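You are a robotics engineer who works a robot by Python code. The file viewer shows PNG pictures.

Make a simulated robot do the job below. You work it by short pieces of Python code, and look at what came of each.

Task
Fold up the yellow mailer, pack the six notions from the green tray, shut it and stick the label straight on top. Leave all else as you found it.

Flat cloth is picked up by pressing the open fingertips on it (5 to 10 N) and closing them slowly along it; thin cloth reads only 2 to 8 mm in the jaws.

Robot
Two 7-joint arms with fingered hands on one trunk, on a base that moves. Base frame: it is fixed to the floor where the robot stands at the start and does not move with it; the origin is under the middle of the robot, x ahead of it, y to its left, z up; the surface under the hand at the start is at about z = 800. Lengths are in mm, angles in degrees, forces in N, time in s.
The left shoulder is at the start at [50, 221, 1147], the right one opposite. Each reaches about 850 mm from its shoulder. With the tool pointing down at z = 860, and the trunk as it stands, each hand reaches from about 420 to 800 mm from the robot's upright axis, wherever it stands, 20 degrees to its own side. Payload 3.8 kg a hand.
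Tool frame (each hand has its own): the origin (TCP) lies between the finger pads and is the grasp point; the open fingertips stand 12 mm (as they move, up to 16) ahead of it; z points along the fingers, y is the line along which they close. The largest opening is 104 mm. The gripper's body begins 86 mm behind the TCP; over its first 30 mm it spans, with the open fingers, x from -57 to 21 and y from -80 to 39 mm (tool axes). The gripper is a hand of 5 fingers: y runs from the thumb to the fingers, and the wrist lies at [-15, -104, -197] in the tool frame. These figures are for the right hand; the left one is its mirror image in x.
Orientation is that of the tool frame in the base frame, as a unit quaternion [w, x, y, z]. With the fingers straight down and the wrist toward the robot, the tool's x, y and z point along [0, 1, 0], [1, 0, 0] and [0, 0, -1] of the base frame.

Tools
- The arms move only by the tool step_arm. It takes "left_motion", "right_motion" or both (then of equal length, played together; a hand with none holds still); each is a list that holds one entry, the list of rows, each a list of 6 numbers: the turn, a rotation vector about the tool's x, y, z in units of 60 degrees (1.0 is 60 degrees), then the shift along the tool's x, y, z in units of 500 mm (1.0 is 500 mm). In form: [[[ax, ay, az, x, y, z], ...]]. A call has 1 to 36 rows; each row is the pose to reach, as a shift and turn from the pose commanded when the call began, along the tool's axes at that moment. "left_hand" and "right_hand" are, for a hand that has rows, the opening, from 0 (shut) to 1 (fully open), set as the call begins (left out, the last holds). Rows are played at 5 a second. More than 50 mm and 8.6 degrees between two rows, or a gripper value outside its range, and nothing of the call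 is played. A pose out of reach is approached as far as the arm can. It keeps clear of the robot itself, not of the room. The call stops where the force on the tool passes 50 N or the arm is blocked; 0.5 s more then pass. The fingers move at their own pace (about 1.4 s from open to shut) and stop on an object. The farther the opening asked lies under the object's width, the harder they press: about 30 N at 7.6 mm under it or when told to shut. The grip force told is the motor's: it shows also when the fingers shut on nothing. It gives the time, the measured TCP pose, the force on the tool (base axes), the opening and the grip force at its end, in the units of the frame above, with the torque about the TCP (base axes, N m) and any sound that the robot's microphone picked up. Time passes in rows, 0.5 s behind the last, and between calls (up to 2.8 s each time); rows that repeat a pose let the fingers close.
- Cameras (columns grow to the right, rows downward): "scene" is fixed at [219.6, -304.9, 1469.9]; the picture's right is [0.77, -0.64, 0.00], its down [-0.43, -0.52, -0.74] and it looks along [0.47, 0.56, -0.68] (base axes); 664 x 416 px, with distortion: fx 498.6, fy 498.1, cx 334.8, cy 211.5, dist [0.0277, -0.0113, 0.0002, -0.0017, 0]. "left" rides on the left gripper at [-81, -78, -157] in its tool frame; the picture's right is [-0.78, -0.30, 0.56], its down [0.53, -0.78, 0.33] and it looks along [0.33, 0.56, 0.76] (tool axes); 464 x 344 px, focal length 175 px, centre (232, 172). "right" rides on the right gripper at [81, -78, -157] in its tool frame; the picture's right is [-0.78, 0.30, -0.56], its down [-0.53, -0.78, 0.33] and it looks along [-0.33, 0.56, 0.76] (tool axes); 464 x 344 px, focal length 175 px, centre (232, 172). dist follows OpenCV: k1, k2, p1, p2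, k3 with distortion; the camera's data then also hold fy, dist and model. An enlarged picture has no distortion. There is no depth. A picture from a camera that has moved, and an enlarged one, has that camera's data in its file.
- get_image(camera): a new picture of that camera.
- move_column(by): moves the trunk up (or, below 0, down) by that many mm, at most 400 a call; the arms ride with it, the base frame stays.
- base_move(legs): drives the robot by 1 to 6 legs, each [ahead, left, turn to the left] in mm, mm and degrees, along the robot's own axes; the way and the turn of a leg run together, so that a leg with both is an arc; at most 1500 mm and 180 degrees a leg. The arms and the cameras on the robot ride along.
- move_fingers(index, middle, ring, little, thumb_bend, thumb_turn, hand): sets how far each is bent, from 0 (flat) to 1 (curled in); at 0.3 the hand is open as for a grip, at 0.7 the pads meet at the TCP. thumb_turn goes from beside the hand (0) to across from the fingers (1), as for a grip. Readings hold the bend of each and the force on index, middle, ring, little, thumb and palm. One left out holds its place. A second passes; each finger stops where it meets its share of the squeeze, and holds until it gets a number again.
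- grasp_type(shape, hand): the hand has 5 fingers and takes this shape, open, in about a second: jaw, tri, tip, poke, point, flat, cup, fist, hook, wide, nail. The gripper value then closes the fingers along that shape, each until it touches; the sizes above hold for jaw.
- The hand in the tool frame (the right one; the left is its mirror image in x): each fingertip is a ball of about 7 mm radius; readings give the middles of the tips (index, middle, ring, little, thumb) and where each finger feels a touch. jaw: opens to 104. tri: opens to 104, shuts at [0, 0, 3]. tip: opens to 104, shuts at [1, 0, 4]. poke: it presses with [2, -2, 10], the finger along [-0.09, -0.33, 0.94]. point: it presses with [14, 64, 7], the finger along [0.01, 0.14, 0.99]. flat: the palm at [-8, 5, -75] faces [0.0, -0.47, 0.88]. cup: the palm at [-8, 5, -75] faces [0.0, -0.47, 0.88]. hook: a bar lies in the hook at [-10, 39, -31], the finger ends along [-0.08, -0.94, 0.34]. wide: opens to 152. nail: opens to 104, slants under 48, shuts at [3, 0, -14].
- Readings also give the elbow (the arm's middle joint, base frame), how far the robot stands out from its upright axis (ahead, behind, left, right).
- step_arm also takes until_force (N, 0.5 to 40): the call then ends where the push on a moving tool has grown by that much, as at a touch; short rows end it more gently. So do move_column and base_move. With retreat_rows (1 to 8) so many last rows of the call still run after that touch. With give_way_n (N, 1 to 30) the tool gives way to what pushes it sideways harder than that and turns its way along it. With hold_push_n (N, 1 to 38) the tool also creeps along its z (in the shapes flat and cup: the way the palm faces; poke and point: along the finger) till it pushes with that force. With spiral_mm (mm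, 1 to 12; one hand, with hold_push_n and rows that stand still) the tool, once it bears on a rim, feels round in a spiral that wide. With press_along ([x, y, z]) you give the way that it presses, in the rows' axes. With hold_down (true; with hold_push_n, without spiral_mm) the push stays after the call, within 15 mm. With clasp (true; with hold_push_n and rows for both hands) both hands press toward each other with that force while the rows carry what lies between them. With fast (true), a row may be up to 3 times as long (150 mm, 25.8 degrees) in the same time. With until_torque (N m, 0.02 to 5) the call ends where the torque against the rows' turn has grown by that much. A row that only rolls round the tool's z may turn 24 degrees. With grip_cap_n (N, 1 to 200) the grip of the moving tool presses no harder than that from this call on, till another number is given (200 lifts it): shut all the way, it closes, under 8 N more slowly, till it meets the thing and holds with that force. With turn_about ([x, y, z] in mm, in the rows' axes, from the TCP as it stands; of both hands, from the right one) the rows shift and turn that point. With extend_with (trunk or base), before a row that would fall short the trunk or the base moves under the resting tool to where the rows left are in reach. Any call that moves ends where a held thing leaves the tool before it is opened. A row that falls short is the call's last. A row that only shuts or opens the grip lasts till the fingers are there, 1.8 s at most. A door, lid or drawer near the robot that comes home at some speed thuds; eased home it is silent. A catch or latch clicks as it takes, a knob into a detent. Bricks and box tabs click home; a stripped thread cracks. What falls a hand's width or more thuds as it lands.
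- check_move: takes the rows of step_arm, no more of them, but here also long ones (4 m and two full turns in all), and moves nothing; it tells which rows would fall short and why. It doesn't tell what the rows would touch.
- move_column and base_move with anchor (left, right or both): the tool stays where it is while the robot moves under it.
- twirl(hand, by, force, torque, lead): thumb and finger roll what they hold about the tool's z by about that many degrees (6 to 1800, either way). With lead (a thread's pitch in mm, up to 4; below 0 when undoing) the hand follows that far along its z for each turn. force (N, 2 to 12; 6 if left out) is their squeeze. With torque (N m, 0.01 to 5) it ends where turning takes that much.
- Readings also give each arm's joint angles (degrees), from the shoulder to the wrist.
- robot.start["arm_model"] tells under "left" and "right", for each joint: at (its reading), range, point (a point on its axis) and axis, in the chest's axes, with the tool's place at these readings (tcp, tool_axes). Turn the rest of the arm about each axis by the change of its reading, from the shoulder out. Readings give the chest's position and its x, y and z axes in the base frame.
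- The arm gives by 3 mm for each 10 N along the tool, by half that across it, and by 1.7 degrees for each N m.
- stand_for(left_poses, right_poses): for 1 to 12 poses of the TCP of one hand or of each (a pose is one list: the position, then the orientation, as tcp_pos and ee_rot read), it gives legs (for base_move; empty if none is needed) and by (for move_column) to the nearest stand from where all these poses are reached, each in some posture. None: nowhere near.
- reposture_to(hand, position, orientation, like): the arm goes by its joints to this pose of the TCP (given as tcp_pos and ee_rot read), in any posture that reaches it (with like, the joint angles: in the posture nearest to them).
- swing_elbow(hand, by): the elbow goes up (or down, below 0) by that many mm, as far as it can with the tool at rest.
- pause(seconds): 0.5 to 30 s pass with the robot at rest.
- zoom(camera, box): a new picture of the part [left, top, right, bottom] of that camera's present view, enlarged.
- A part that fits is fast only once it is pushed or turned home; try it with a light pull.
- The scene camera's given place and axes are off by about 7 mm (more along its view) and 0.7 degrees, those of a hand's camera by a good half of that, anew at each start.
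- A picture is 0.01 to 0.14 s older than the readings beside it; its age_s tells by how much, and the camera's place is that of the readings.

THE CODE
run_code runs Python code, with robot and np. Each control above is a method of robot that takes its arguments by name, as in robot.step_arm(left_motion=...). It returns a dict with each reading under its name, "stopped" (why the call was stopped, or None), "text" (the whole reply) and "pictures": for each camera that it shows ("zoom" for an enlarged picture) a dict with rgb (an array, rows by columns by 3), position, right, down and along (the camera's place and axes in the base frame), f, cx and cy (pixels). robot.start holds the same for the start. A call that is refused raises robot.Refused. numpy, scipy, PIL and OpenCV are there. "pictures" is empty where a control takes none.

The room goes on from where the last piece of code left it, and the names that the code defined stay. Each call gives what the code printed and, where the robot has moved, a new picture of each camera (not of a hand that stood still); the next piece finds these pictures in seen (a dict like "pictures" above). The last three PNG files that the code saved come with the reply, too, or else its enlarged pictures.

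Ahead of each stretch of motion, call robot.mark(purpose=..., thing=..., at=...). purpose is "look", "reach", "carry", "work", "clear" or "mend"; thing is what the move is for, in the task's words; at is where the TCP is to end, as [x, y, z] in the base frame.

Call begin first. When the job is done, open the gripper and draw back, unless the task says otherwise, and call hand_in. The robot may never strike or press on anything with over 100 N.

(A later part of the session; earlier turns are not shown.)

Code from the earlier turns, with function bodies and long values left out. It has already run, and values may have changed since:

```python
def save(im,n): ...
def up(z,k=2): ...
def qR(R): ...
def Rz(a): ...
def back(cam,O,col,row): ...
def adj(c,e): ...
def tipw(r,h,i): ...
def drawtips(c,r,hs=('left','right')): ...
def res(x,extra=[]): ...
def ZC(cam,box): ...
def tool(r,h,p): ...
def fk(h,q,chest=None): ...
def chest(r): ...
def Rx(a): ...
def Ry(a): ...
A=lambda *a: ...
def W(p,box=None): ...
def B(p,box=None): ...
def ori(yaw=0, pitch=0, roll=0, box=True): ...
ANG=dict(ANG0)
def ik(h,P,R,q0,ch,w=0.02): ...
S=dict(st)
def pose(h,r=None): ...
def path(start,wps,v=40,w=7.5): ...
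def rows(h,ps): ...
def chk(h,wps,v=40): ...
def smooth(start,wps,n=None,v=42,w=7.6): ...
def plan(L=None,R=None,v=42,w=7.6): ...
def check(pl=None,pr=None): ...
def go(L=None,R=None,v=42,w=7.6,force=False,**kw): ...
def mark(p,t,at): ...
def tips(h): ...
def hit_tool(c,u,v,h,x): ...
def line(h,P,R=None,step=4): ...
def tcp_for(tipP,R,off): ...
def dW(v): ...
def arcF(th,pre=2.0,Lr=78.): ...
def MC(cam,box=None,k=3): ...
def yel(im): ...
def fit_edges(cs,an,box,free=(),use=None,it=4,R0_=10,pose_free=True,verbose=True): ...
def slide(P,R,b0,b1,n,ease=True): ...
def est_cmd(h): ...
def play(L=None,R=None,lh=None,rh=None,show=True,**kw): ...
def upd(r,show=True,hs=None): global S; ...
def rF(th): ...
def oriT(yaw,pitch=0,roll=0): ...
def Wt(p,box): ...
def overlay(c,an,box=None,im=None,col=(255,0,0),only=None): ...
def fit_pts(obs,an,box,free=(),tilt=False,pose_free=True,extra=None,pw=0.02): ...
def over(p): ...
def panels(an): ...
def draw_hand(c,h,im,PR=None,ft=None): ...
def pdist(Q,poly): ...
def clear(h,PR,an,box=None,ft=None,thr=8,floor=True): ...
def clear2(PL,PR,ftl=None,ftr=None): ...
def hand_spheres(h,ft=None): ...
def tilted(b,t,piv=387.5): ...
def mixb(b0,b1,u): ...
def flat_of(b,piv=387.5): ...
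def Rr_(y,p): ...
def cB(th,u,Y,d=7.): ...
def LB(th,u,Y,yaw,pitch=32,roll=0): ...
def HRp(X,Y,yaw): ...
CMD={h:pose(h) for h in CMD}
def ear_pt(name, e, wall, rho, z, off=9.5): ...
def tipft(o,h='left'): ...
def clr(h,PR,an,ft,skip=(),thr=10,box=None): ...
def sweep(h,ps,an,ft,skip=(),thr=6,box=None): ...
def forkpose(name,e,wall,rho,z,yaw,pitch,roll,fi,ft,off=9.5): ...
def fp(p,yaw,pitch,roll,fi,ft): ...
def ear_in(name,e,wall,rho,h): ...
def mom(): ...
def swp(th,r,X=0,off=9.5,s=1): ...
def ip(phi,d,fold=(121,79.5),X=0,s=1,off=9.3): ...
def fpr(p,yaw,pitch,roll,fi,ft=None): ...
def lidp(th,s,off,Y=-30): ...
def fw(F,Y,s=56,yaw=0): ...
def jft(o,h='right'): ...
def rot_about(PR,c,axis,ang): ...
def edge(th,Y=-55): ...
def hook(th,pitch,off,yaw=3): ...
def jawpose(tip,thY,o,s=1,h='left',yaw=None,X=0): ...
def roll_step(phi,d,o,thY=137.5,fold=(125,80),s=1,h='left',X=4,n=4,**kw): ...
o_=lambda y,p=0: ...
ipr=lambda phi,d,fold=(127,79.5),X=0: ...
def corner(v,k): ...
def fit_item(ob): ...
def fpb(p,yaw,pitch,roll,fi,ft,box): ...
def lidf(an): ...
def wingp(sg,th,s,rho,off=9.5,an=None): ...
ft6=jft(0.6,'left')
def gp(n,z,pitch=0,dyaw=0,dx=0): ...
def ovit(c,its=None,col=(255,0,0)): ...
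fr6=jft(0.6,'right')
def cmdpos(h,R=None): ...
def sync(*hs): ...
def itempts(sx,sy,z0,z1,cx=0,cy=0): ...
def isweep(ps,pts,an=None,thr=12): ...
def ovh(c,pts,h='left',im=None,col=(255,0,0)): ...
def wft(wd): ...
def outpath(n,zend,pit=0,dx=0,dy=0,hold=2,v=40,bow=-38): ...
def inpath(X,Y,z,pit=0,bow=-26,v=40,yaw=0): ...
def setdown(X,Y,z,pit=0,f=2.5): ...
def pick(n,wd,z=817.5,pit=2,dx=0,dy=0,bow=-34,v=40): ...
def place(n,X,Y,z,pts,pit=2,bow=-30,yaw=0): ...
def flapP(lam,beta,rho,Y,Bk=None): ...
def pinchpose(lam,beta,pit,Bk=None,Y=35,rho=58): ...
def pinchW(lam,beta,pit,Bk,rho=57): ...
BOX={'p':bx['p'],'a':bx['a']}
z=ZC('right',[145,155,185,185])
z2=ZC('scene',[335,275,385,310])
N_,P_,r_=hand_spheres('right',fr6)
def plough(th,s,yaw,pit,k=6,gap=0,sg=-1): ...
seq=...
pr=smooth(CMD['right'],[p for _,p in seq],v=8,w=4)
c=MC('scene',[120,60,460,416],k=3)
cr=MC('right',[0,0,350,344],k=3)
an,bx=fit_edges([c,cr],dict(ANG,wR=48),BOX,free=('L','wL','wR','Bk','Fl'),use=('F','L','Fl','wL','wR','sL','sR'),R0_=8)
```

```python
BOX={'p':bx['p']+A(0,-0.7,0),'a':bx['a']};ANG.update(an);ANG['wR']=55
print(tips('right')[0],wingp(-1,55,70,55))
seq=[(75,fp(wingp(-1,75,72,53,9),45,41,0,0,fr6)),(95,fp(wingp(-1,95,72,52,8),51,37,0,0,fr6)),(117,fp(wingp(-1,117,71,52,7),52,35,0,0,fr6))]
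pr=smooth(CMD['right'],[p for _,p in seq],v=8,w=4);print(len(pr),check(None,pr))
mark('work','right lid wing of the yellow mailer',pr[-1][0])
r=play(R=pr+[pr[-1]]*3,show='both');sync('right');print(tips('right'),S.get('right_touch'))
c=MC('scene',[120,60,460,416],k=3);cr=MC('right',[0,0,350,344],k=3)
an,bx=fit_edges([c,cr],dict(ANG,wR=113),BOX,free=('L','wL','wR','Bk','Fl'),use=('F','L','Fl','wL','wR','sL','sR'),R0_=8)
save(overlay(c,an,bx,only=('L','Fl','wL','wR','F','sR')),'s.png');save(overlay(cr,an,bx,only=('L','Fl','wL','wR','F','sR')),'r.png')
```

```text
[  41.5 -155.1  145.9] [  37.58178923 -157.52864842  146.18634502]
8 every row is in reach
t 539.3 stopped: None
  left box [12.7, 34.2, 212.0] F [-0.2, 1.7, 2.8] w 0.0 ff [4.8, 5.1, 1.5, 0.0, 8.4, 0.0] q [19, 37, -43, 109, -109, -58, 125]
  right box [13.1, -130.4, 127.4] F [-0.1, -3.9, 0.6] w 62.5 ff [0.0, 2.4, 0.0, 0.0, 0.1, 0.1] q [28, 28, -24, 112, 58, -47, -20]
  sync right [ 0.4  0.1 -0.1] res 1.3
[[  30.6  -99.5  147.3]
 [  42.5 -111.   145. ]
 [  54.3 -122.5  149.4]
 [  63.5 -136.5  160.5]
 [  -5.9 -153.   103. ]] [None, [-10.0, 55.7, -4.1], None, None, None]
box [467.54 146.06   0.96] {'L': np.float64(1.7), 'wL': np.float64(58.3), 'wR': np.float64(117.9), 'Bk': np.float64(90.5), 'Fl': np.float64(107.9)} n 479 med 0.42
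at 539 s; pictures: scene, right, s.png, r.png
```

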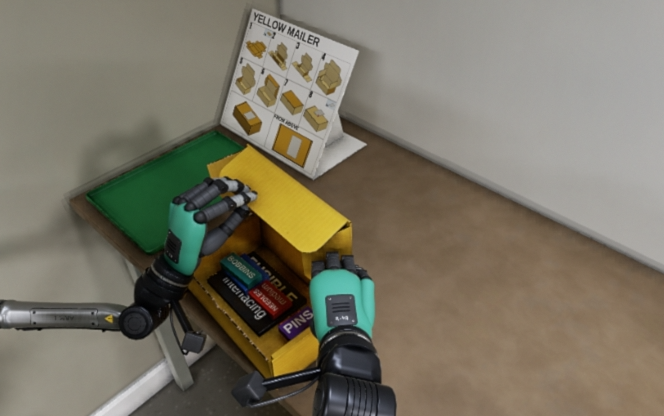

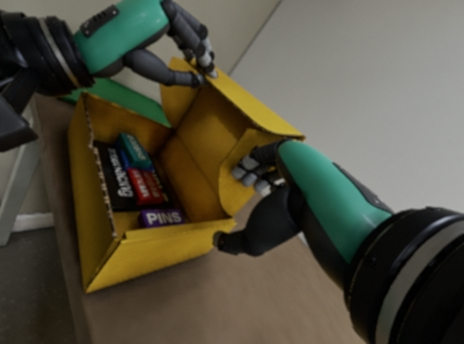

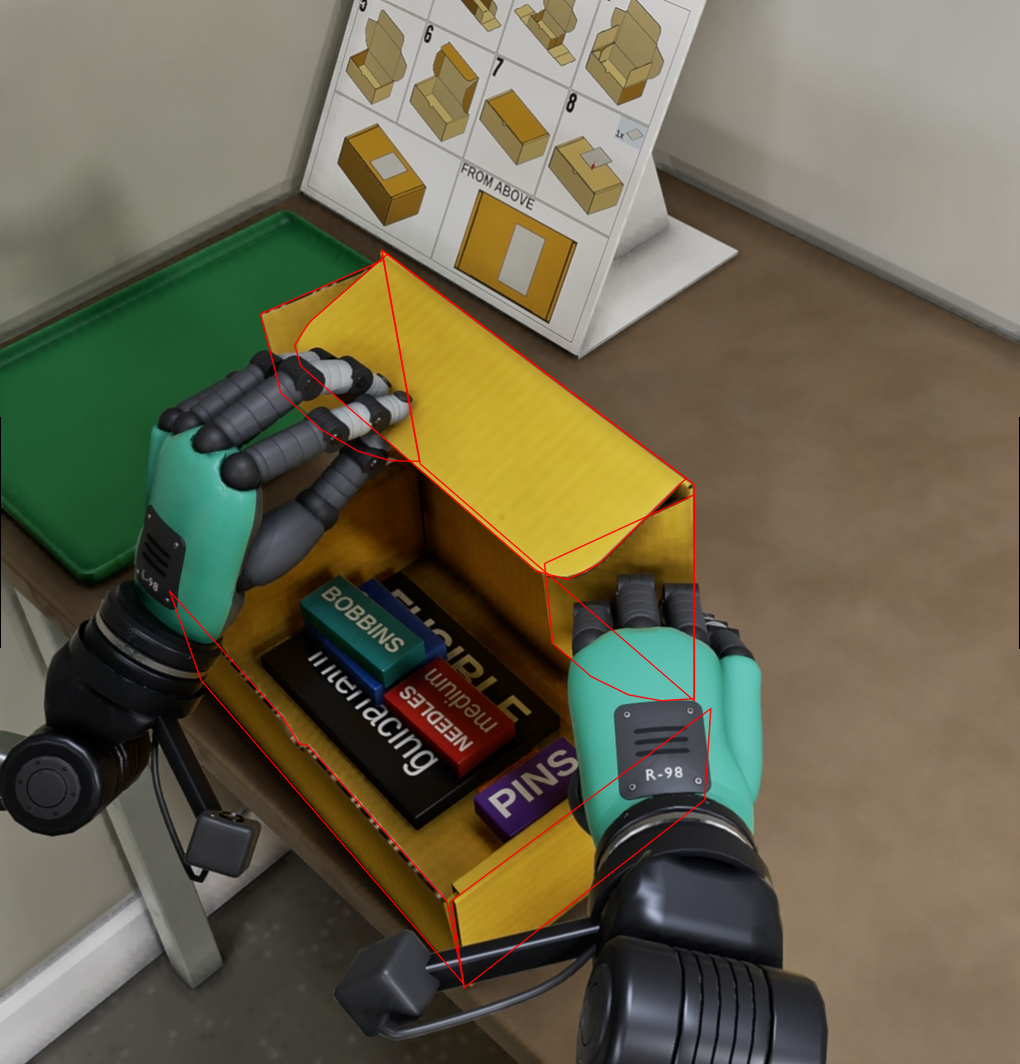

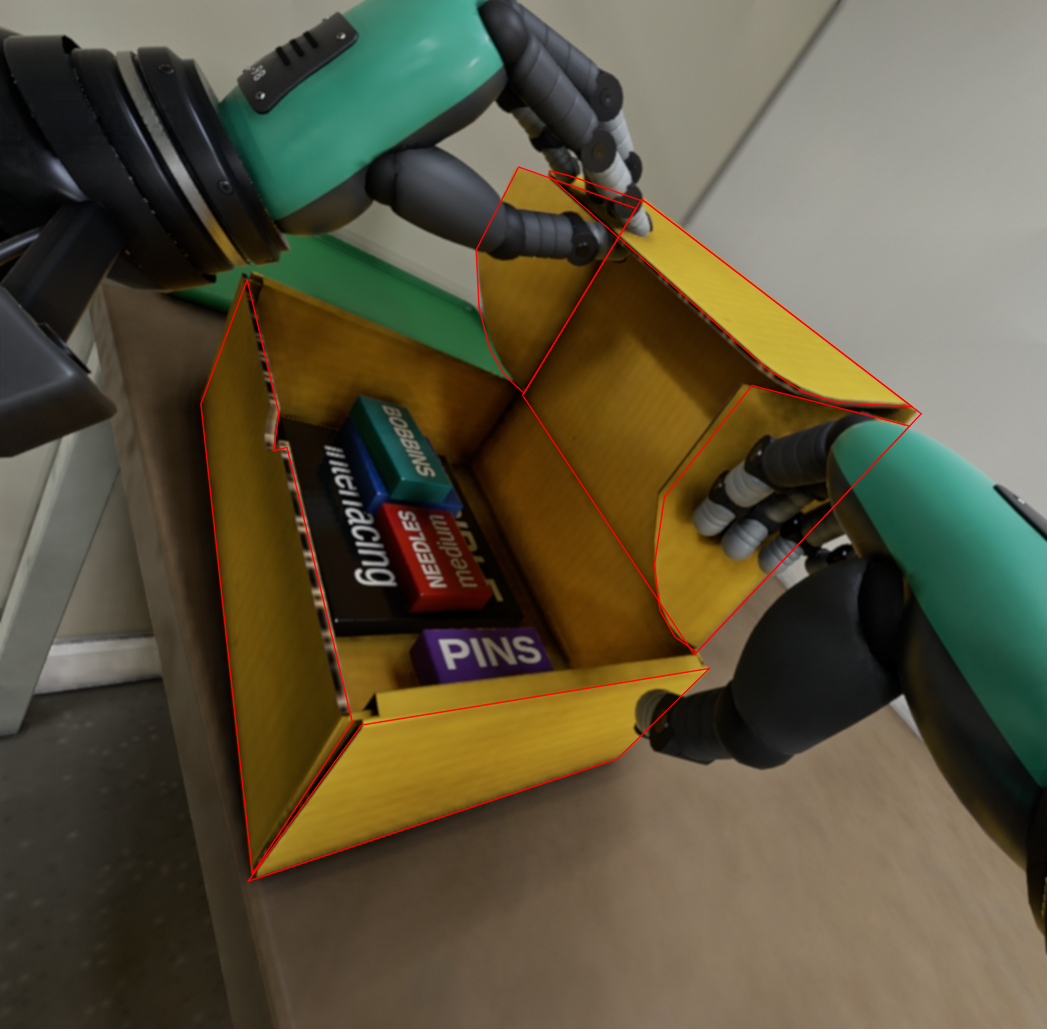

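```python
BOX={'p':bx['p']+A(0,-1.2,0),'a':bx['a']};ANG.update(an);ANG['wL']=56;sync()
RC=fp(wingp(-1,56,104,56,22),66,35,0,0,fr6);LC=fp(wingp(1,56,104,56,22),-66,35,0,0,ft6)
pr=smooth(CMD['right'],[fp(wingp(-1,85,78,54,9.5),56,35,0,0,fr6),fp(wingp(-1,60,90,56,11),62,35,0,0,fr6),RC],v=14,w=4)
b=B(CMD['left'][0]);print(b)
wl=[(W(b+A(-3,0,22)),ori(0,90)),(W(b+A(-22,2,42)),ori(0,82)),(W([-48,70,250]),ori(-10,70)),(W([-42,165,215]),ori(-38,50)),(W(B(LC[0])+A(-10,16,8)),ori(-62,37)),LC]
pl=[CMD['left']]+smooth(CMD['left'],wl,v=26)
a2=dict(ANG,Fl=55,wR=60)
print(len(pr),len(pl),check(pl,None),check(None,pr),sweep('left',pl[4:],a2,wft(60),thr=16))
print(np.round([B(p[0]) for p in pl]).tolist())
```

```text
sync left [ 0.1 -0.1  0.2] res 0.9
  sync right [0. 0. 0.] res 1.3
[ 13.47198189  33.00750749 210.09948821]
7 16 every row is in reach every row is in reach {'t0-wL': (13, 11)}
[[13.0, 33.0, 210.0], [12.0, 33.0, 227.0], [3.0, 34.0, 245.0], [-15.0, 37.0, 252.0], [-36.0, 51.0, 251.0], [-48.0, 71.0, 250.0], [-47.0, 90.0, 246.0], [-46.0, 112.0, 239.0], [-45.0, 134.0, 230.0], [-43.0, 155.0, 221.0], [-40.0, 172.0, 211.0], [-26.0, 190.0, 199.0], [-6.0, 205.0, 188.0], [12.0, 214.0, 177.0], [25.0, 216.0, 168.0], [33.0, 201.0, 162.0]]
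at 539 s; pictures: scene
```

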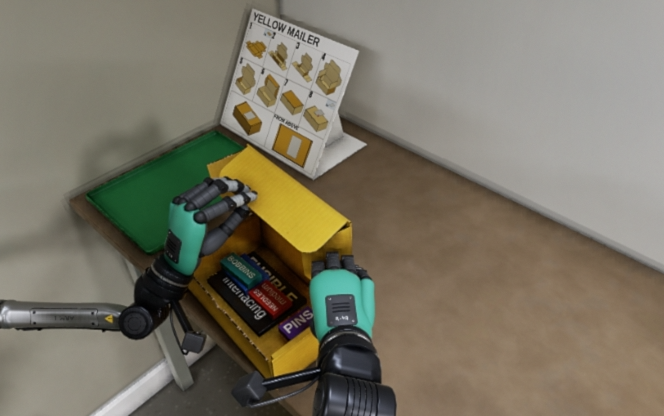

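```python
mark('clear','right lid wing of the yellow mailer',pr[-1][0])
r=play(R=pr)
mark('reach','left lid wing of the yellow mailer',pl[-1][0])
r=play(L=pl,lh=62/152,grip_cap_n=200,show='both');sync();print(tips('left'),tips('right'))
c=MC('scene',[120,60,460,416],k=3);cr=MC('right',[0,0,350,344],k=3);cl=MC('left',[114,0,464,344],k=3)
an,bx=fit_edges([c,cr,cl],dict(ANG,wR=60,Fl=55),BOX,free=('L','wL','wR','Bk','Fl','F'),use=('F','L','Fl','wL','wR','sL','sR'),R0_=10)
save(overlay(c,an,bx,only=('L','Fl','wL','wR','F','sR')),'s.png');save(overlay(cr,an,bx,only=('L','Fl','wL','wR','F','sR')),'r.png');save(overlay(cl,an,bx,only=('L','Fl','wL','wR','F','sL')),'l.png')
```

```text
t 541.1 stopped: None
  right box [32.4, -200.8, 159.4] F [-0.2, -0.5, 0.1] w 62.4 ff [0.0, 0.0, 0.0, 0.1, 0.1, 0.0] q [36, 34, -17, 100, 90, -60, -45]
   right off last row by [-0.3 -0.3 -2.2] 0.4
t 546.2 stopped: None
  left box [32.0, 200.8, 162.0] F [0.5, -0.8, -0.5] w 63.8 ff [0.0, 0.0, 0.1, 0.1, 0.0, 0.0] q [48, 54, -24, 70, -55, 75, 106]
  right box [32.8, -200.8, 159.0] F [-0.2, -0.1, -0.7] w 62.4 ff [0.0, 0.0, 0.0, 0.0, 0.0, 0.0] q [36, 34, -17, 100, 90, -59, -45]
  sync left [-1.   0.9 -1.2] res 0.8
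  sync right [-0.   0.3  2.5] res 1.0
[[ 40.7 168.2 181.2]
 [ 55.7 175.  180.8]
 [ 69.7 182.6 184.5]
 [ 81.3 194.2 196.7]
 [ 20.1 227.7 137.1]] [[  41.4 -168.1  177.4]
 [  56.6 -174.8  176.6]
 [  70.8 -183.1  181.1]
 [  83.1 -194.5  192.2]
 [  20.  -227.5  134.6]]
box [470.69 146.86   1.17] {'L': np.float64(2.2), 'wL': np.float64(56.9), 'wR': np.float64(63.4), 'Bk': np.float64(90.8), 'Fl': np.float64(63.2), 'F': np.float64(84.3)} n 814 med 0.62
at 546 s; pictures: scene, right, left, s.png, r.png, l.png
```

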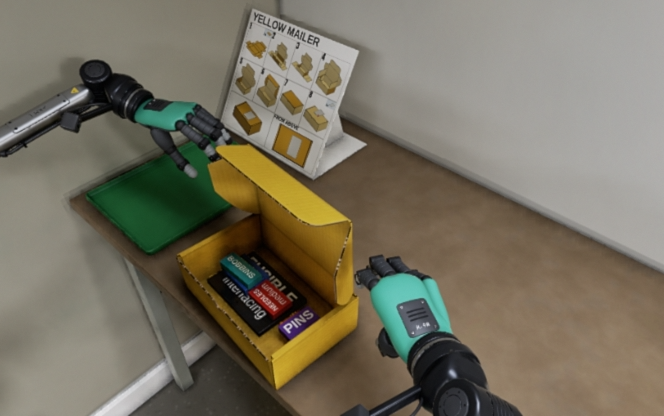

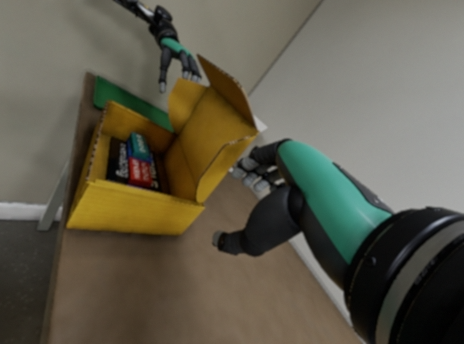

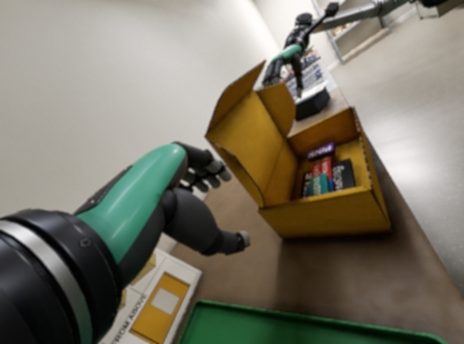

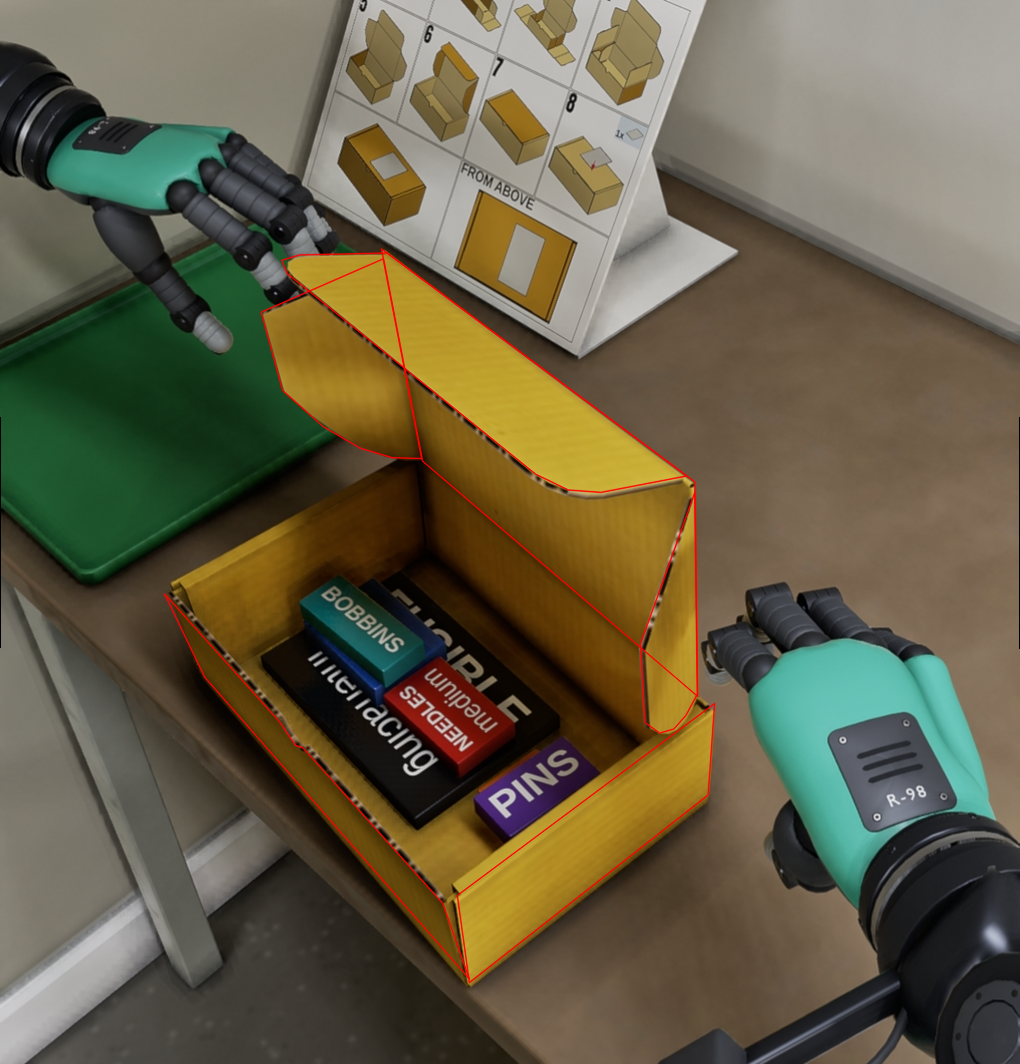

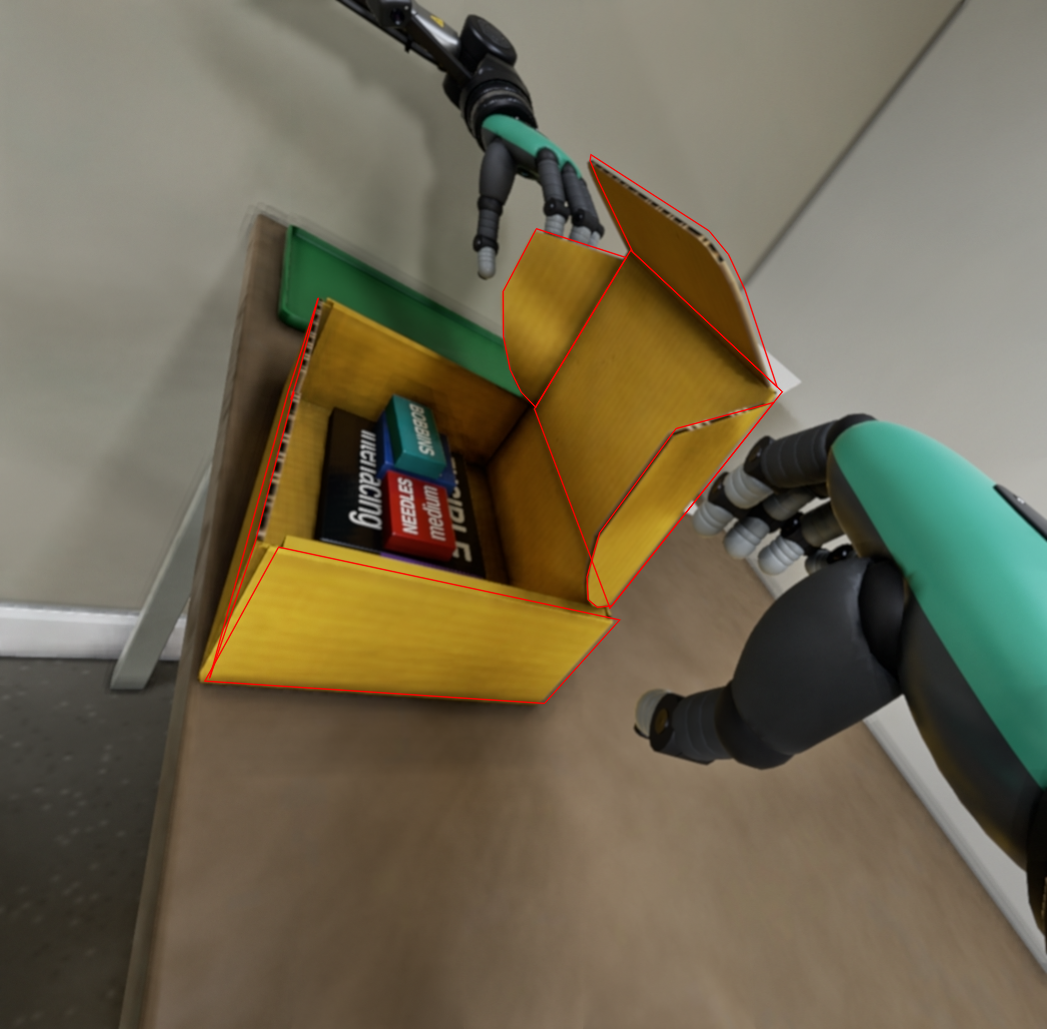

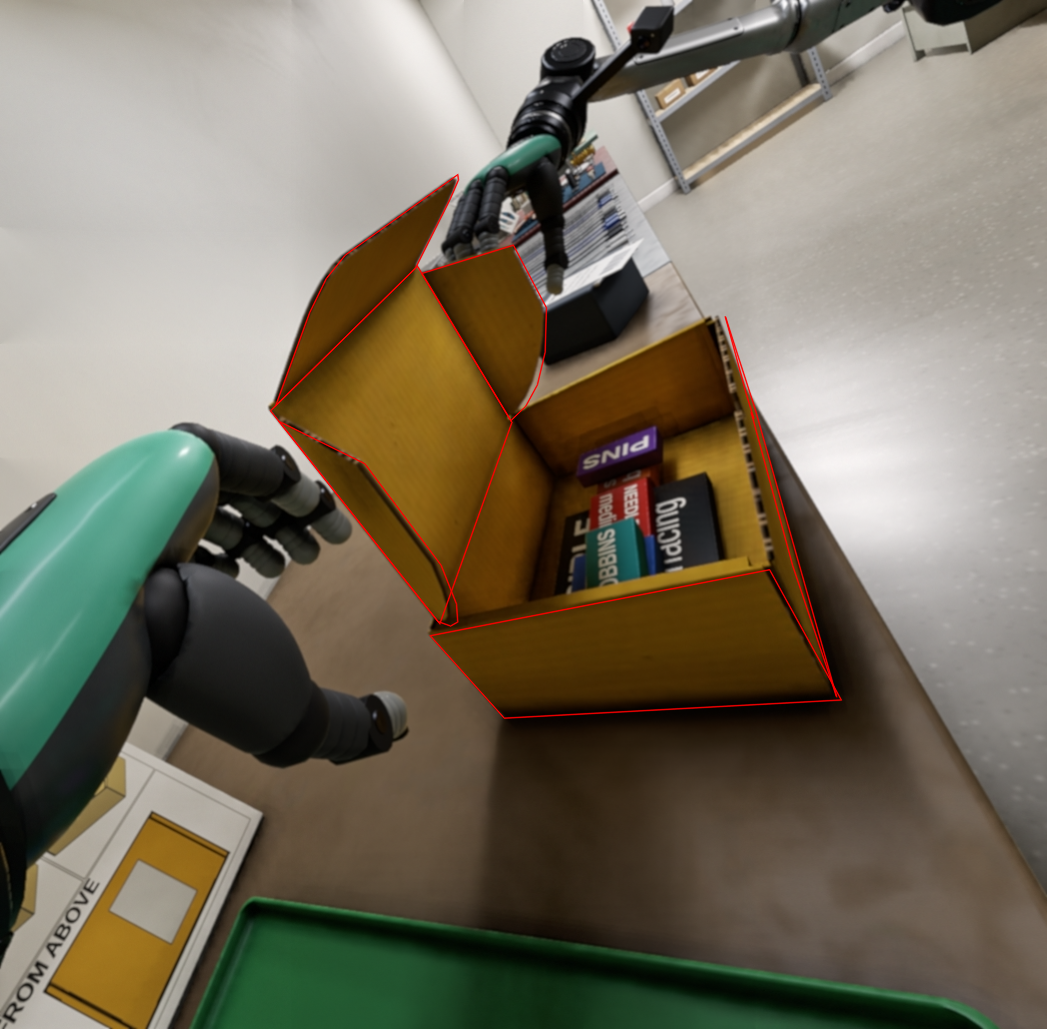

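```python
an,bx=fit_edges([c,cr,cl],dict(an,F=88),{'p':A(469,146,801.7),'a':1.2},free=('L','wL','wR','Bk','Fl'),use=('F','L','Fl','wL','wR','sL','sR'),R0_=5)
BOX={'p':bx['p'],'a':bx['a']};ANG.update(an)
def wpose(sg,th,s,rho,off,yaw,an=None,pit=35): return fp(wingp(sg,th,s,rho,off,an),-sg*yaw,pit,0,0,ft6 if sg>0 else fr6)
wl=[wpose(1,58,105,56,10,66),wpose(1,78,107,50,9,68),wpose(1,99,108,46,9,70)]
wr=[wpose(-1,58,105,56,10,66),wpose(-1,78,107,50,9,68),wpose(-1,99,108,46,9,70)]
pl,pr=plan(wl,wr,v=6.5,w=3);print(len(pl),check(pl,pr),clr('left',pl[-1],dict(ANG,wL=98),ft6,thr=14))
mark('work','lid wings of the yellow mailer',pl[-1][0])
r=play(L=pl,R=pr,show='both');sync();print(tips('left')[:2],tips('right')[:2],S.get('left_touch'),S.get('right_touch'))
c=MC('scene',[120,60,460,416],k=3);cr=MC('right',[0,0,350,344],k=3);cl=MC('left',[114,0,464,344],k=3)
an,bx=fit_edges([c,cr,cl],dict(ANG,wR=97,wL=97),BOX,free=('L','wL','wR','Bk','Fl'),use=('F','L','Fl','wL','wR','sL','sR'),R0_=7)
save(overlay(c,an,bx,only=('L','Fl','wL','wR','F','sR')),'s.png');save(overlay(cr,an,bx,only=('L','Fl','wL','wR','F','sR')),'r.png');save(overlay(cl,an,bx,only=('L','Fl','wL','wR','F','sL')),'l.png')
```

```text
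box [468.63 146.65   0.79] {'L': np.float64(3.8), 'wL': np.float64(59.5), 'wR': np.float64(63.1), 'Bk': np.float64(89.2), 'Fl': np.float64(63.3)} n 582 med 0.47
9 every row is in reach {'t2-L': 12, 'f0-wL': 7, 't0-wL': -1, 'f1-wL': 10, 't1-wL': 2, 't2-wL': 7}
t 548.5 stopped: None
  left box [24.6, 153.1, 166.6] F [-1.1, 1.1, -0.9] w 63.2 ff [1.4, 0.0, 0.0, 0.0, 0.0, 0.0] q [47, 53, -25, 76, -55, 73, 108]
  right box [22.7, -155.0, 162.9] F [0.7, -1.5, -0.1] w 61.6 ff [0.8, 0.9, 0.0, 0.0, 0.0, 0.0] q [40, 30, -22, 99, 88, -60, -43]
   left off last row by [ 2.  -0.2  2.2] 0.5
   right off last row by [-0.1 -1.5 -1.6] 0.5
  sync left [-1.7 -0.4 -1.9] res 1.2
  sync right [-0.   1.4  1.9] res 1.2
[[ 29.4 120.1 186.4]
 [ 46.3 125.9 185.7]] [[  29.1 -121.8  181.4]
 [  44.7 -127.4  180.4]] [[-11.4, 44.7, 4.4], None, None, None, None] [[10.6, 39.8, 12.2], [-10.4, 55.3, -3.9], None, None, None]
box [468.53 146.24   0.73] {'L': np.float64(-1.3), 'wL': np.float64(95.5), 'wR': np.float64(100.2), 'Bk': np.float64(92.0), 'Fl': np.float64(65.3)} n 542 med 0.37
at 549 s; pictures: scene, right, left, s.png, r.png, l.png
```

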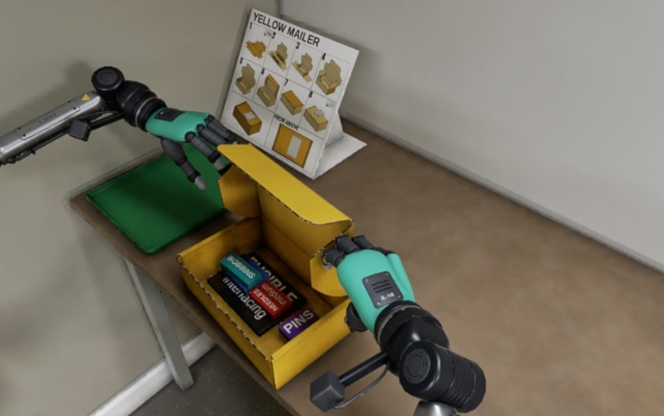

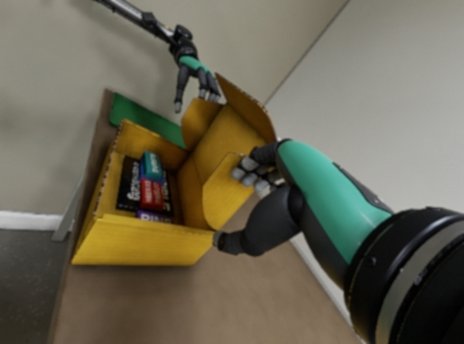

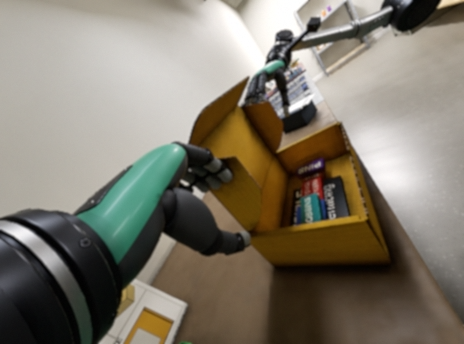

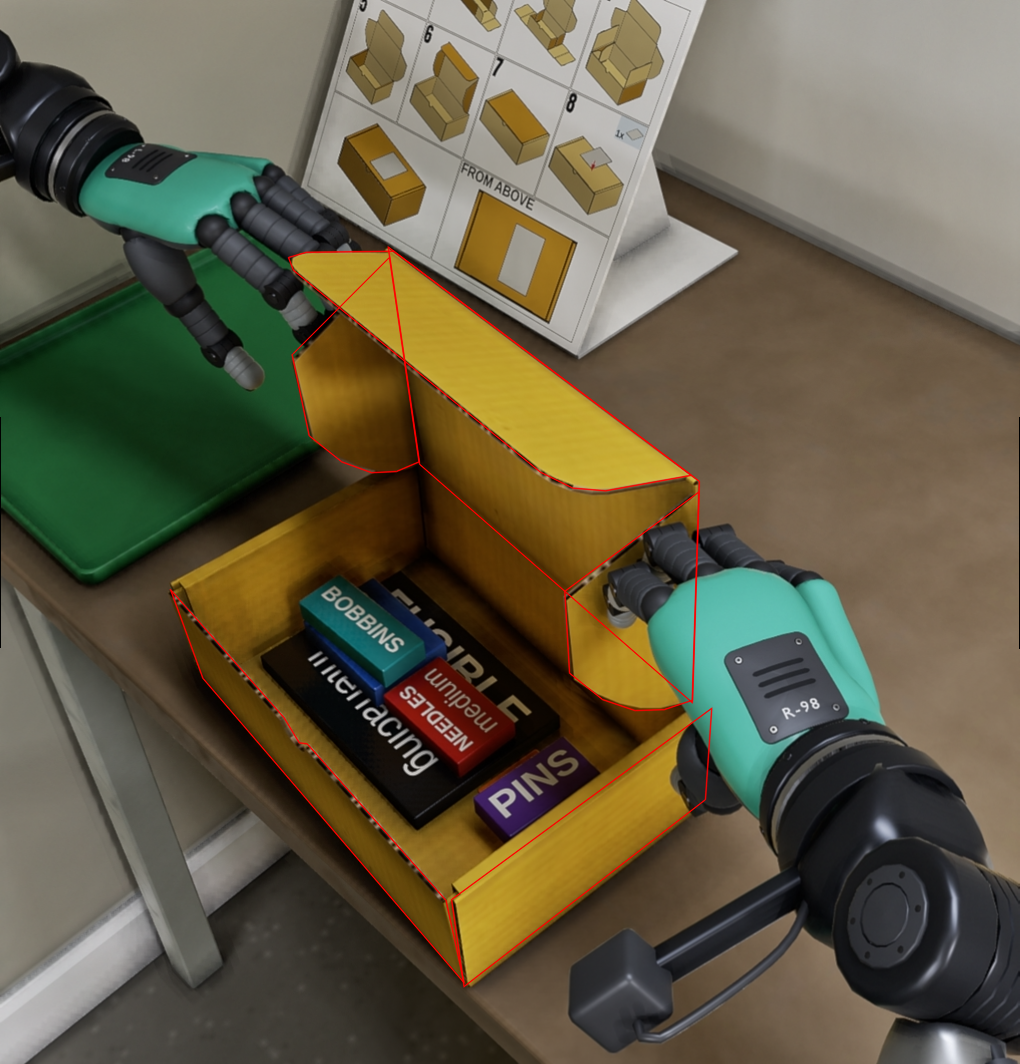

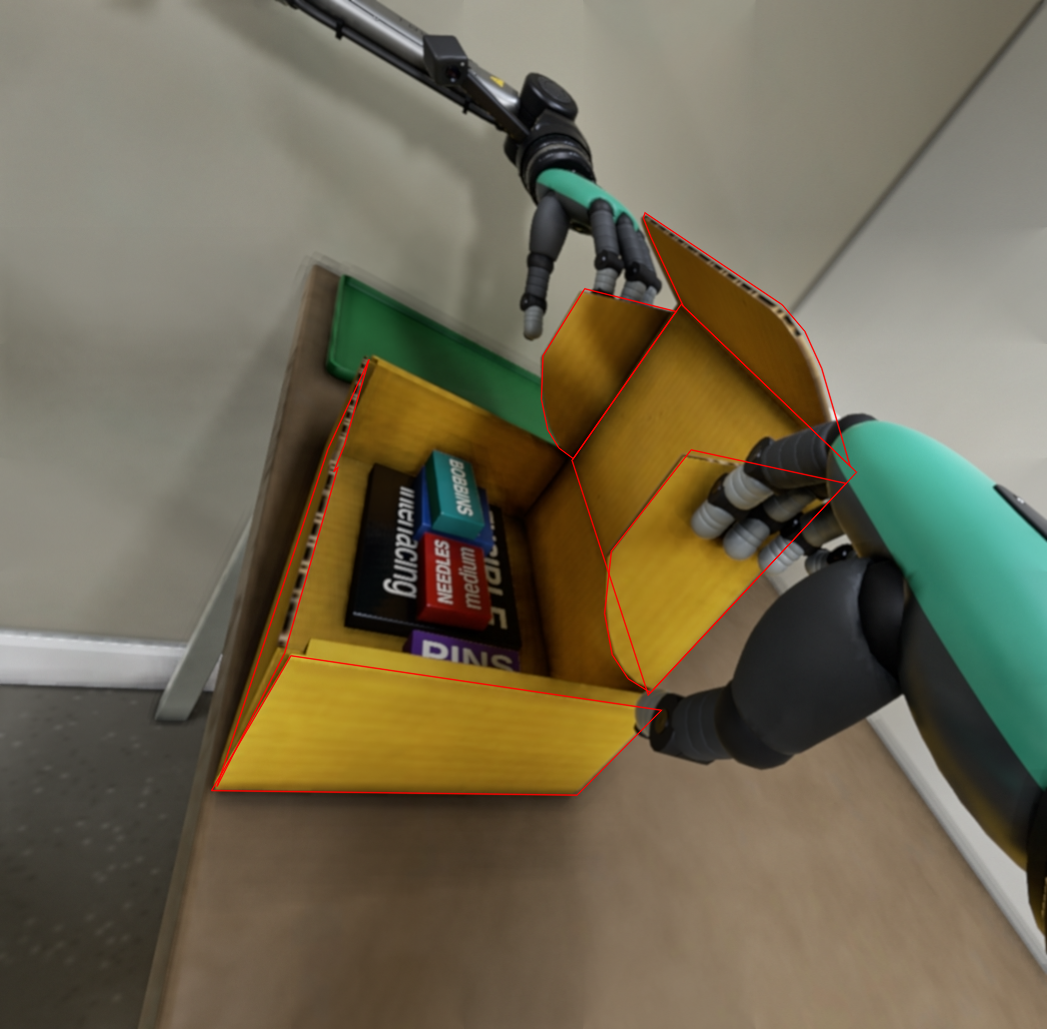

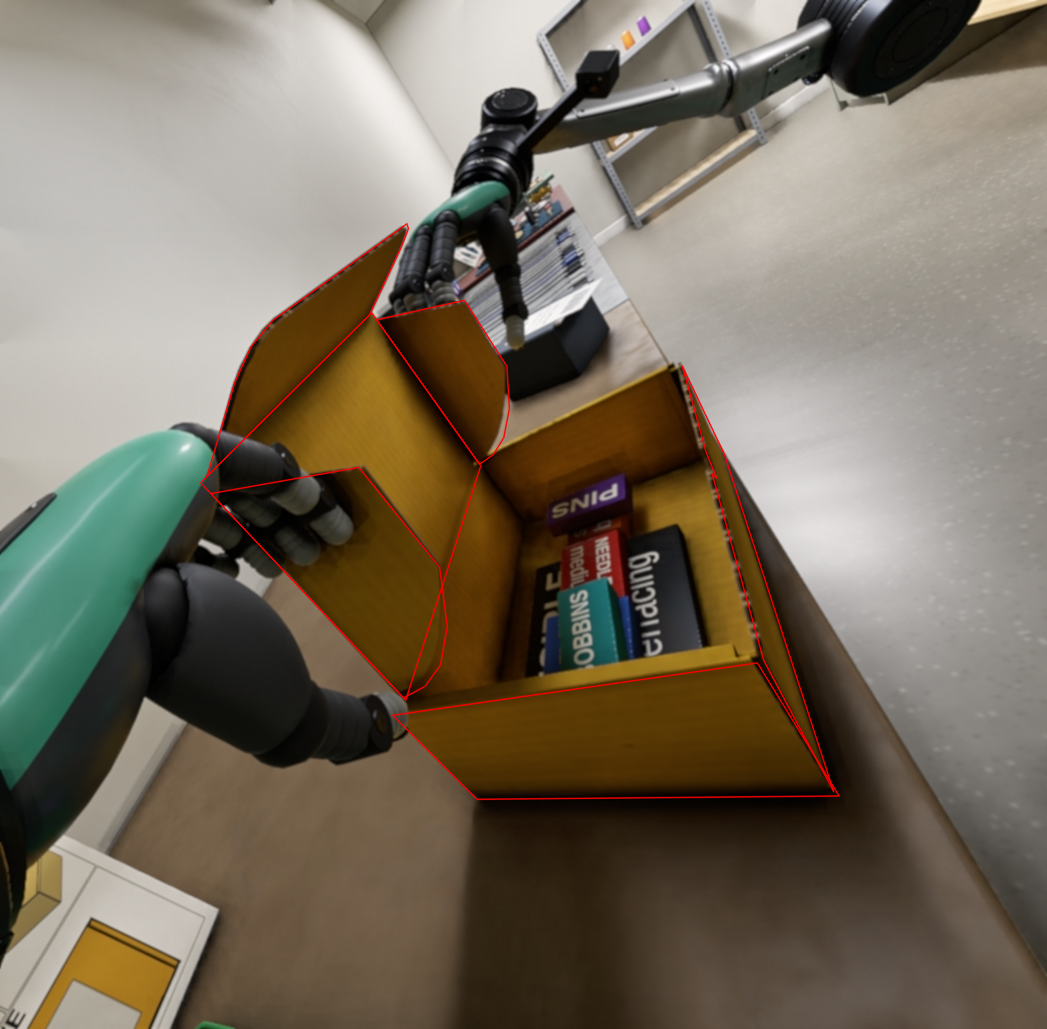

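```python
BOX={'p':bx['p'],'a':bx['a']};ANG.update(an);ANG.update(Bk=90.5,L=1.0,Fl=64.5)
HG=A(79.0,0,78.2)
def lidan(lam,**k): return dict(ANG,Bk=90.5,L=lam-0.5,**k)
o_=0.72;fr7=jft(o_,'right')
def Rthumb(lam,th,s,rho,off=9,yaw=80,pit=68,roll=12):
    R=Rz(BOX['a'])@Ry(roll-lam)@ori(yaw,pit,box=False);return tcp_for(W(wingp(-1,th,s,rho,off,lidan(lam))),R,fr7[4]),R
def lidc(p,lam): q=Ry(lam)@(B(p)-HG);return np.round([q[2],-q[0],q[1]],1)
for s in(108,96,90,86):
    p=Rthumb(1.5,99,s,40);print(s,[lidc(p[0]+p[1]@t,1.5).tolist() for t in fr7],clr('right',p,lidan(1.5,wR=99),fr7,thr=12))
q=np.array(S['right_joint angles'])
for lam in(1.5,20,35,55):
    p=Rthumb(lam,99,88,40);q,e=ik('right',p[0],p[1],q,chest(S));print(lam,np.round(B(p[0])),np.round(q),round(e,1),clr('right',p,lidan(lam,wR=99,Fl=80),fr7,thr=12))
```

```text
108 [[189.1, 23.6, -85.7], [185.4, 7.1, -88.0], [184.4, -8.9, -94.2], [186.7, -21.6, -113.0], [108.0, 40.9, -120.8]] {'t0-Fl': 10, 'tt-wR': 0}
96 [[177.1, 23.6, -85.7], [173.4, 7.1, -88.0], [172.4, -8.9, -94.2], [174.7, -21.6, -113.0], [96.0, 40.9, -120.8]] {'t1-L': 9, 't2-L': 9, 'f0-Fl': 7, 't0-Fl': -1, 't1-Fl': 3, 't2-Fl': 9, 'tt-wR': 0}
90 [[171.1, 23.6, -85.7], [167.4, 7.1, -88.0], [166.4, -8.9, -94.2], [168.7, -21.6, -113.0], [90.0, 40.9, -120.8]] {'t1-L': 4, 'f2-L': 11, 't2-L': 4, 'f0-Fl': 2, 't0-Fl': -6, 'f1-Fl': 7, 't1-Fl': -2, 'f2-Fl': 11, 't2-Fl': 4, 'tt-wR': 0}
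86 [[167.1, 23.6, -85.7], [163.4, 7.1, -88.0], [162.4, -8.9, -94.2], [164.7, -21.6, -113.0], [86.0, 40.9, -120.8]] {'f1-L': 10, 't1-L': 1, 'f2-L': 8, 't2-L': 2, 'f0-Fl': -2, 't0-Fl': -9, 'f1-Fl': 3, 't1-Fl': -6, 'f2-Fl': 8, 't2-Fl': 2, 'tt-wR': 0}
1.5 [  46. -106.  207.] [ 39.   9. -10.  80. 110. -64. -65.] 0.0 {'f1-L': 12, 't1-L': 2, 'f2-L': 10, 't2-L': 3, 'f0-Fl': 8, 't0-Fl': -1, 'f1-Fl': 9, 't1-Fl': -1, 'f2-Fl': 10, 't2-Fl': 3, 'tt-wR': 0}
20 [   7. -106.  190.] [ 31.   8.  -8.  86. 112. -69. -85.] 0.0 {'f1-L': 12, 't1-L': 2, 'f2-L': 10, 't2-L': 3, 'f0-Fl': 8, 't0-Fl': -1, 'f1-Fl': 9, 't1-Fl': -1, 'f2-Fl': 10, 't2-Fl': 3, 'tt-wR': 0}
35 [ -19. -106.  167.] [  26.    7.   -6.   88.  113.  -75. -102.] 0.0 {'f1-L': 12, 't1-L': 2, 'f2-L': 10, 't2-L': 3, 'f0-Fl': 8, 't0-Fl': -1, 'f1-Fl': 9, 't1-Fl': -1, 'f2-Fl': 10, 't2-Fl': 3, 'tt-wR': 0}
55 [ -44. -106.  128.] [  22.    5.   -6.   86.  114.  -83. -127.] 0.0 {'f1-L': 12, 't1-L': 2, 'f2-L': 10, 't2-L': 3, 'f0-Fl': 8, 't0-Fl': -1, 'f1-Fl': 9, 't1-Fl': -1, 'f2-Fl': 10, 't2-Fl': 3, 'tt-wR': 0, 'th-sR': 11, 'tt-sR': 6, 'th-tR': 11, 'tt-tR': 6, 'tt-iR': 7}
at 549 s; pictures: none, as the robot has not moved
```

```python
RO=16
for s in(108,88):
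    p=Rthumb(1.5,99,s,38,roll=RO);print(s,[lidc(p[0]+p[1]@t,1.5).tolist() for t in fr7],clr('right',p,lidan(1.5,wR=99,Fl=65 if s>100 else 80),fr7,thr=12))
LW=CMD['left']
wA=[fp([33,-152,184],70,37,0,0,fr7),fp([42,-168,215],73,47,0,0,fr7),Rthumb(1.5,62,109,50,off=20,roll=RO*.8,yaw=78,pit=64)]
wB=[Rthumb(1.5,64,109,47,off=10,roll=RO),Rthumb(1.5,81,108,41,roll=RO),Rthumb(1.5,100,108,38,roll=RO)]
pA=smooth(CMD['right'],wA,v=17,w=5.5);pB=smooth(pA[-1],wB,v=7,w=4)
Lback=(LW[0]+dW([1,21,0]),LW[1])
lA=smooth(LW,[Lback],n=2);lA+=[Lback]*(len(pA)-2)
nB=len(pB);lB=[Lback]*(nB-4)+smooth(Lback,[(LW[0]+dW([0,-1,0]),LW[1])],n=4)
print(len(pA),nB,check(lA+lB,pA+pB))
for i,p in enumerate(pA+pB): print(i,np.round(B(p[0]+p[1]@fr7[0])),np.round(B(p[0]+p[1]@fr7[4])),clr('right',p,lidan(1.5,wR=63),fr7,thr=9))
```

```text
108 [[187.7, 16.0, -86.0], [182.8, -0.2, -88.3], [180.8, -16.1, -94.5], [182.2, -28.9, -113.3], [108.0, 38.9, -121.1]] {'tt-wR': 0}
88 [[167.7, 16.0, -86.0], [162.8, -0.2, -88.3], [160.8, -16.1, -94.5], [162.2, -28.9, -113.3], [88.0, 38.9, -121.1]] {'t0-L': 10, 'f1-L': 8, 't1-L': -3, 'f2-L': 11, 't2-L': 7, 'f0-Fl': 8, 't0-Fl': -1, 'f1-Fl': 8, 't1-Fl': -3, 'f2-Fl': 11, 't2-Fl': 7, 'tt-wR': 0}
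10 6 every row is in reach
0 [  31. -129.  185.] [  11. -200.  133.] {'f0-wR': -7, 't0-wR': -3, 'f1-wR': -1, 't1-wR': -8, 't2-wR': 5}
1 [  32. -143.  184.] [  12. -214.  131.] {'f0-wR': 0, 't0-wR': -8, 't1-wR': 4}
2 [  33. -154.  185.] [  15. -223.  131.] {'t0-wR': 3}
3 [  38. -163.  200.] [  23. -228.  139.] {}
4 [  43. -168.  217.] [  30. -229.  151.] {}
5 [  47. -167.  229.] [  34. -223.  160.] {}
6 [  52. -159.  241.] [  37. -211.  169.] {}
7 [  55. -148.  251.] [  39. -196.  176.] {}
8 [  58. -134.  259.] [  41. -178.  182.] {}
9 [  60. -119.  265.] [  41. -159.  186.] {}
10 [  59. -115.  266.] [  40. -153.  186.] {'tt-wR': 5}
11 [  59. -110.  266.] [  38. -145.  186.] {'tt-wR': -3}
12 [  58. -104.  266.] [  37. -139.  185.] {'th-wR': 9, 'tt-wR': -9}
13 [ 58. -97. 265.] [  37. -132.  185.] {'th-wR': 3, 'tt-wR': -6}
14 [ 58. -90. 265.] [  37. -126.  185.] {'th-wR': -3, 'tt-wR': -7}
15 [ 58. -85. 265.] [  37. -120.  185.] {'th-wR': -7, 'tt-wR': -3}
at 549 s; pictures: scene
```

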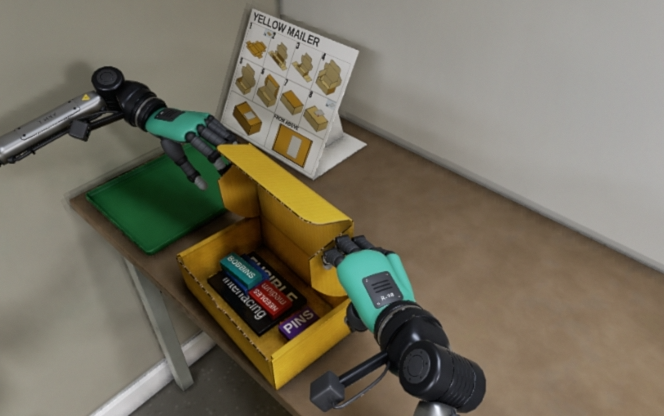

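```python
mark('work','lid wings of the yellow mailer',pB[-1][0])
r=play(L=lA+lB,R=pA+pB,rh=o_,show='both');sync();print(tips('left')[:2],tips('right'),S.get('left_touch'),S.get('right_touch'))
def look(an0,box0=None,free=('L','wL','wR','Bk','Fl'),R0_=7):
    global c,cr,cl
    c=MC('scene',[120,60,460,416],k=3);cr=MC('right',[0,0,464,344],k=3);cl=MC('left',[0,0,464,344],k=3)
    an,bx=fit_edges([c,cr,cl],an0,box0 or BOX,free=free,use=('F','L','Fl','wL','wR','sL','sR'),R0_=R0_)
    save(overlay(c,an,bx,only=('L','Fl','wL','wR','F','sR')),'s.png');save(overlay(cr,an,bx,only=('L','Fl','wL','wR','F','sR')),'r.png');save(overlay(cl,an,bx,only=('L','Fl','wL','wR','F','sL')),'l.png')
    return an,bx
an,bx=look(dict(ANG,wL=97,wR=99))
```

```text
t 552.2 stopped: None
  left box [24.1, 152.8, 165.9] F [0.3, 0.3, 1.1] w 63.5 ff [1.0, 0.0, 0.1, 0.0, 0.0, 0.0] q [47, 53, -26, 76, -55, 73, 108]
  right box [50.5, -106.3, 225.2] F [-0.6, -2.0, -0.1] w 73.3 ff [0.1, 0.2, 0.1, 0.1, 1.5, 0.1] q [41, 12, -13, 81, 111, -61, -58]
  sync left [-0.1 -0.2  0.2] res 1.3
  sync right [-0.3  0.   0.1] res 0.9
[[ 29.6 120.9 183.6]
 [ 45.9 125.6 185. ]] [[  58.5  -85.5  263.5]
 [  74.5  -87.1  260.8]
 [  90.   -93.   257.5]
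 [ 103.2 -109.4  261.1]
 [  37.1 -120.6  183.5]] [[-10.0, 39.8, 12.7], None, None, None, None] [None, None, None, None, [1.4, -43.3, 9.0]]
box [468.79 145.88   0.97] {'L': np.float64(1.3), 'wL': np.float64(96.7), 'wR': np.float64(98.4), 'Bk': np.float64(91.2), 'Fl': np.float64(66.3)} n 584 med 0.49
at 552 s; pictures: scene, right, s.png, r.png, l.png
```

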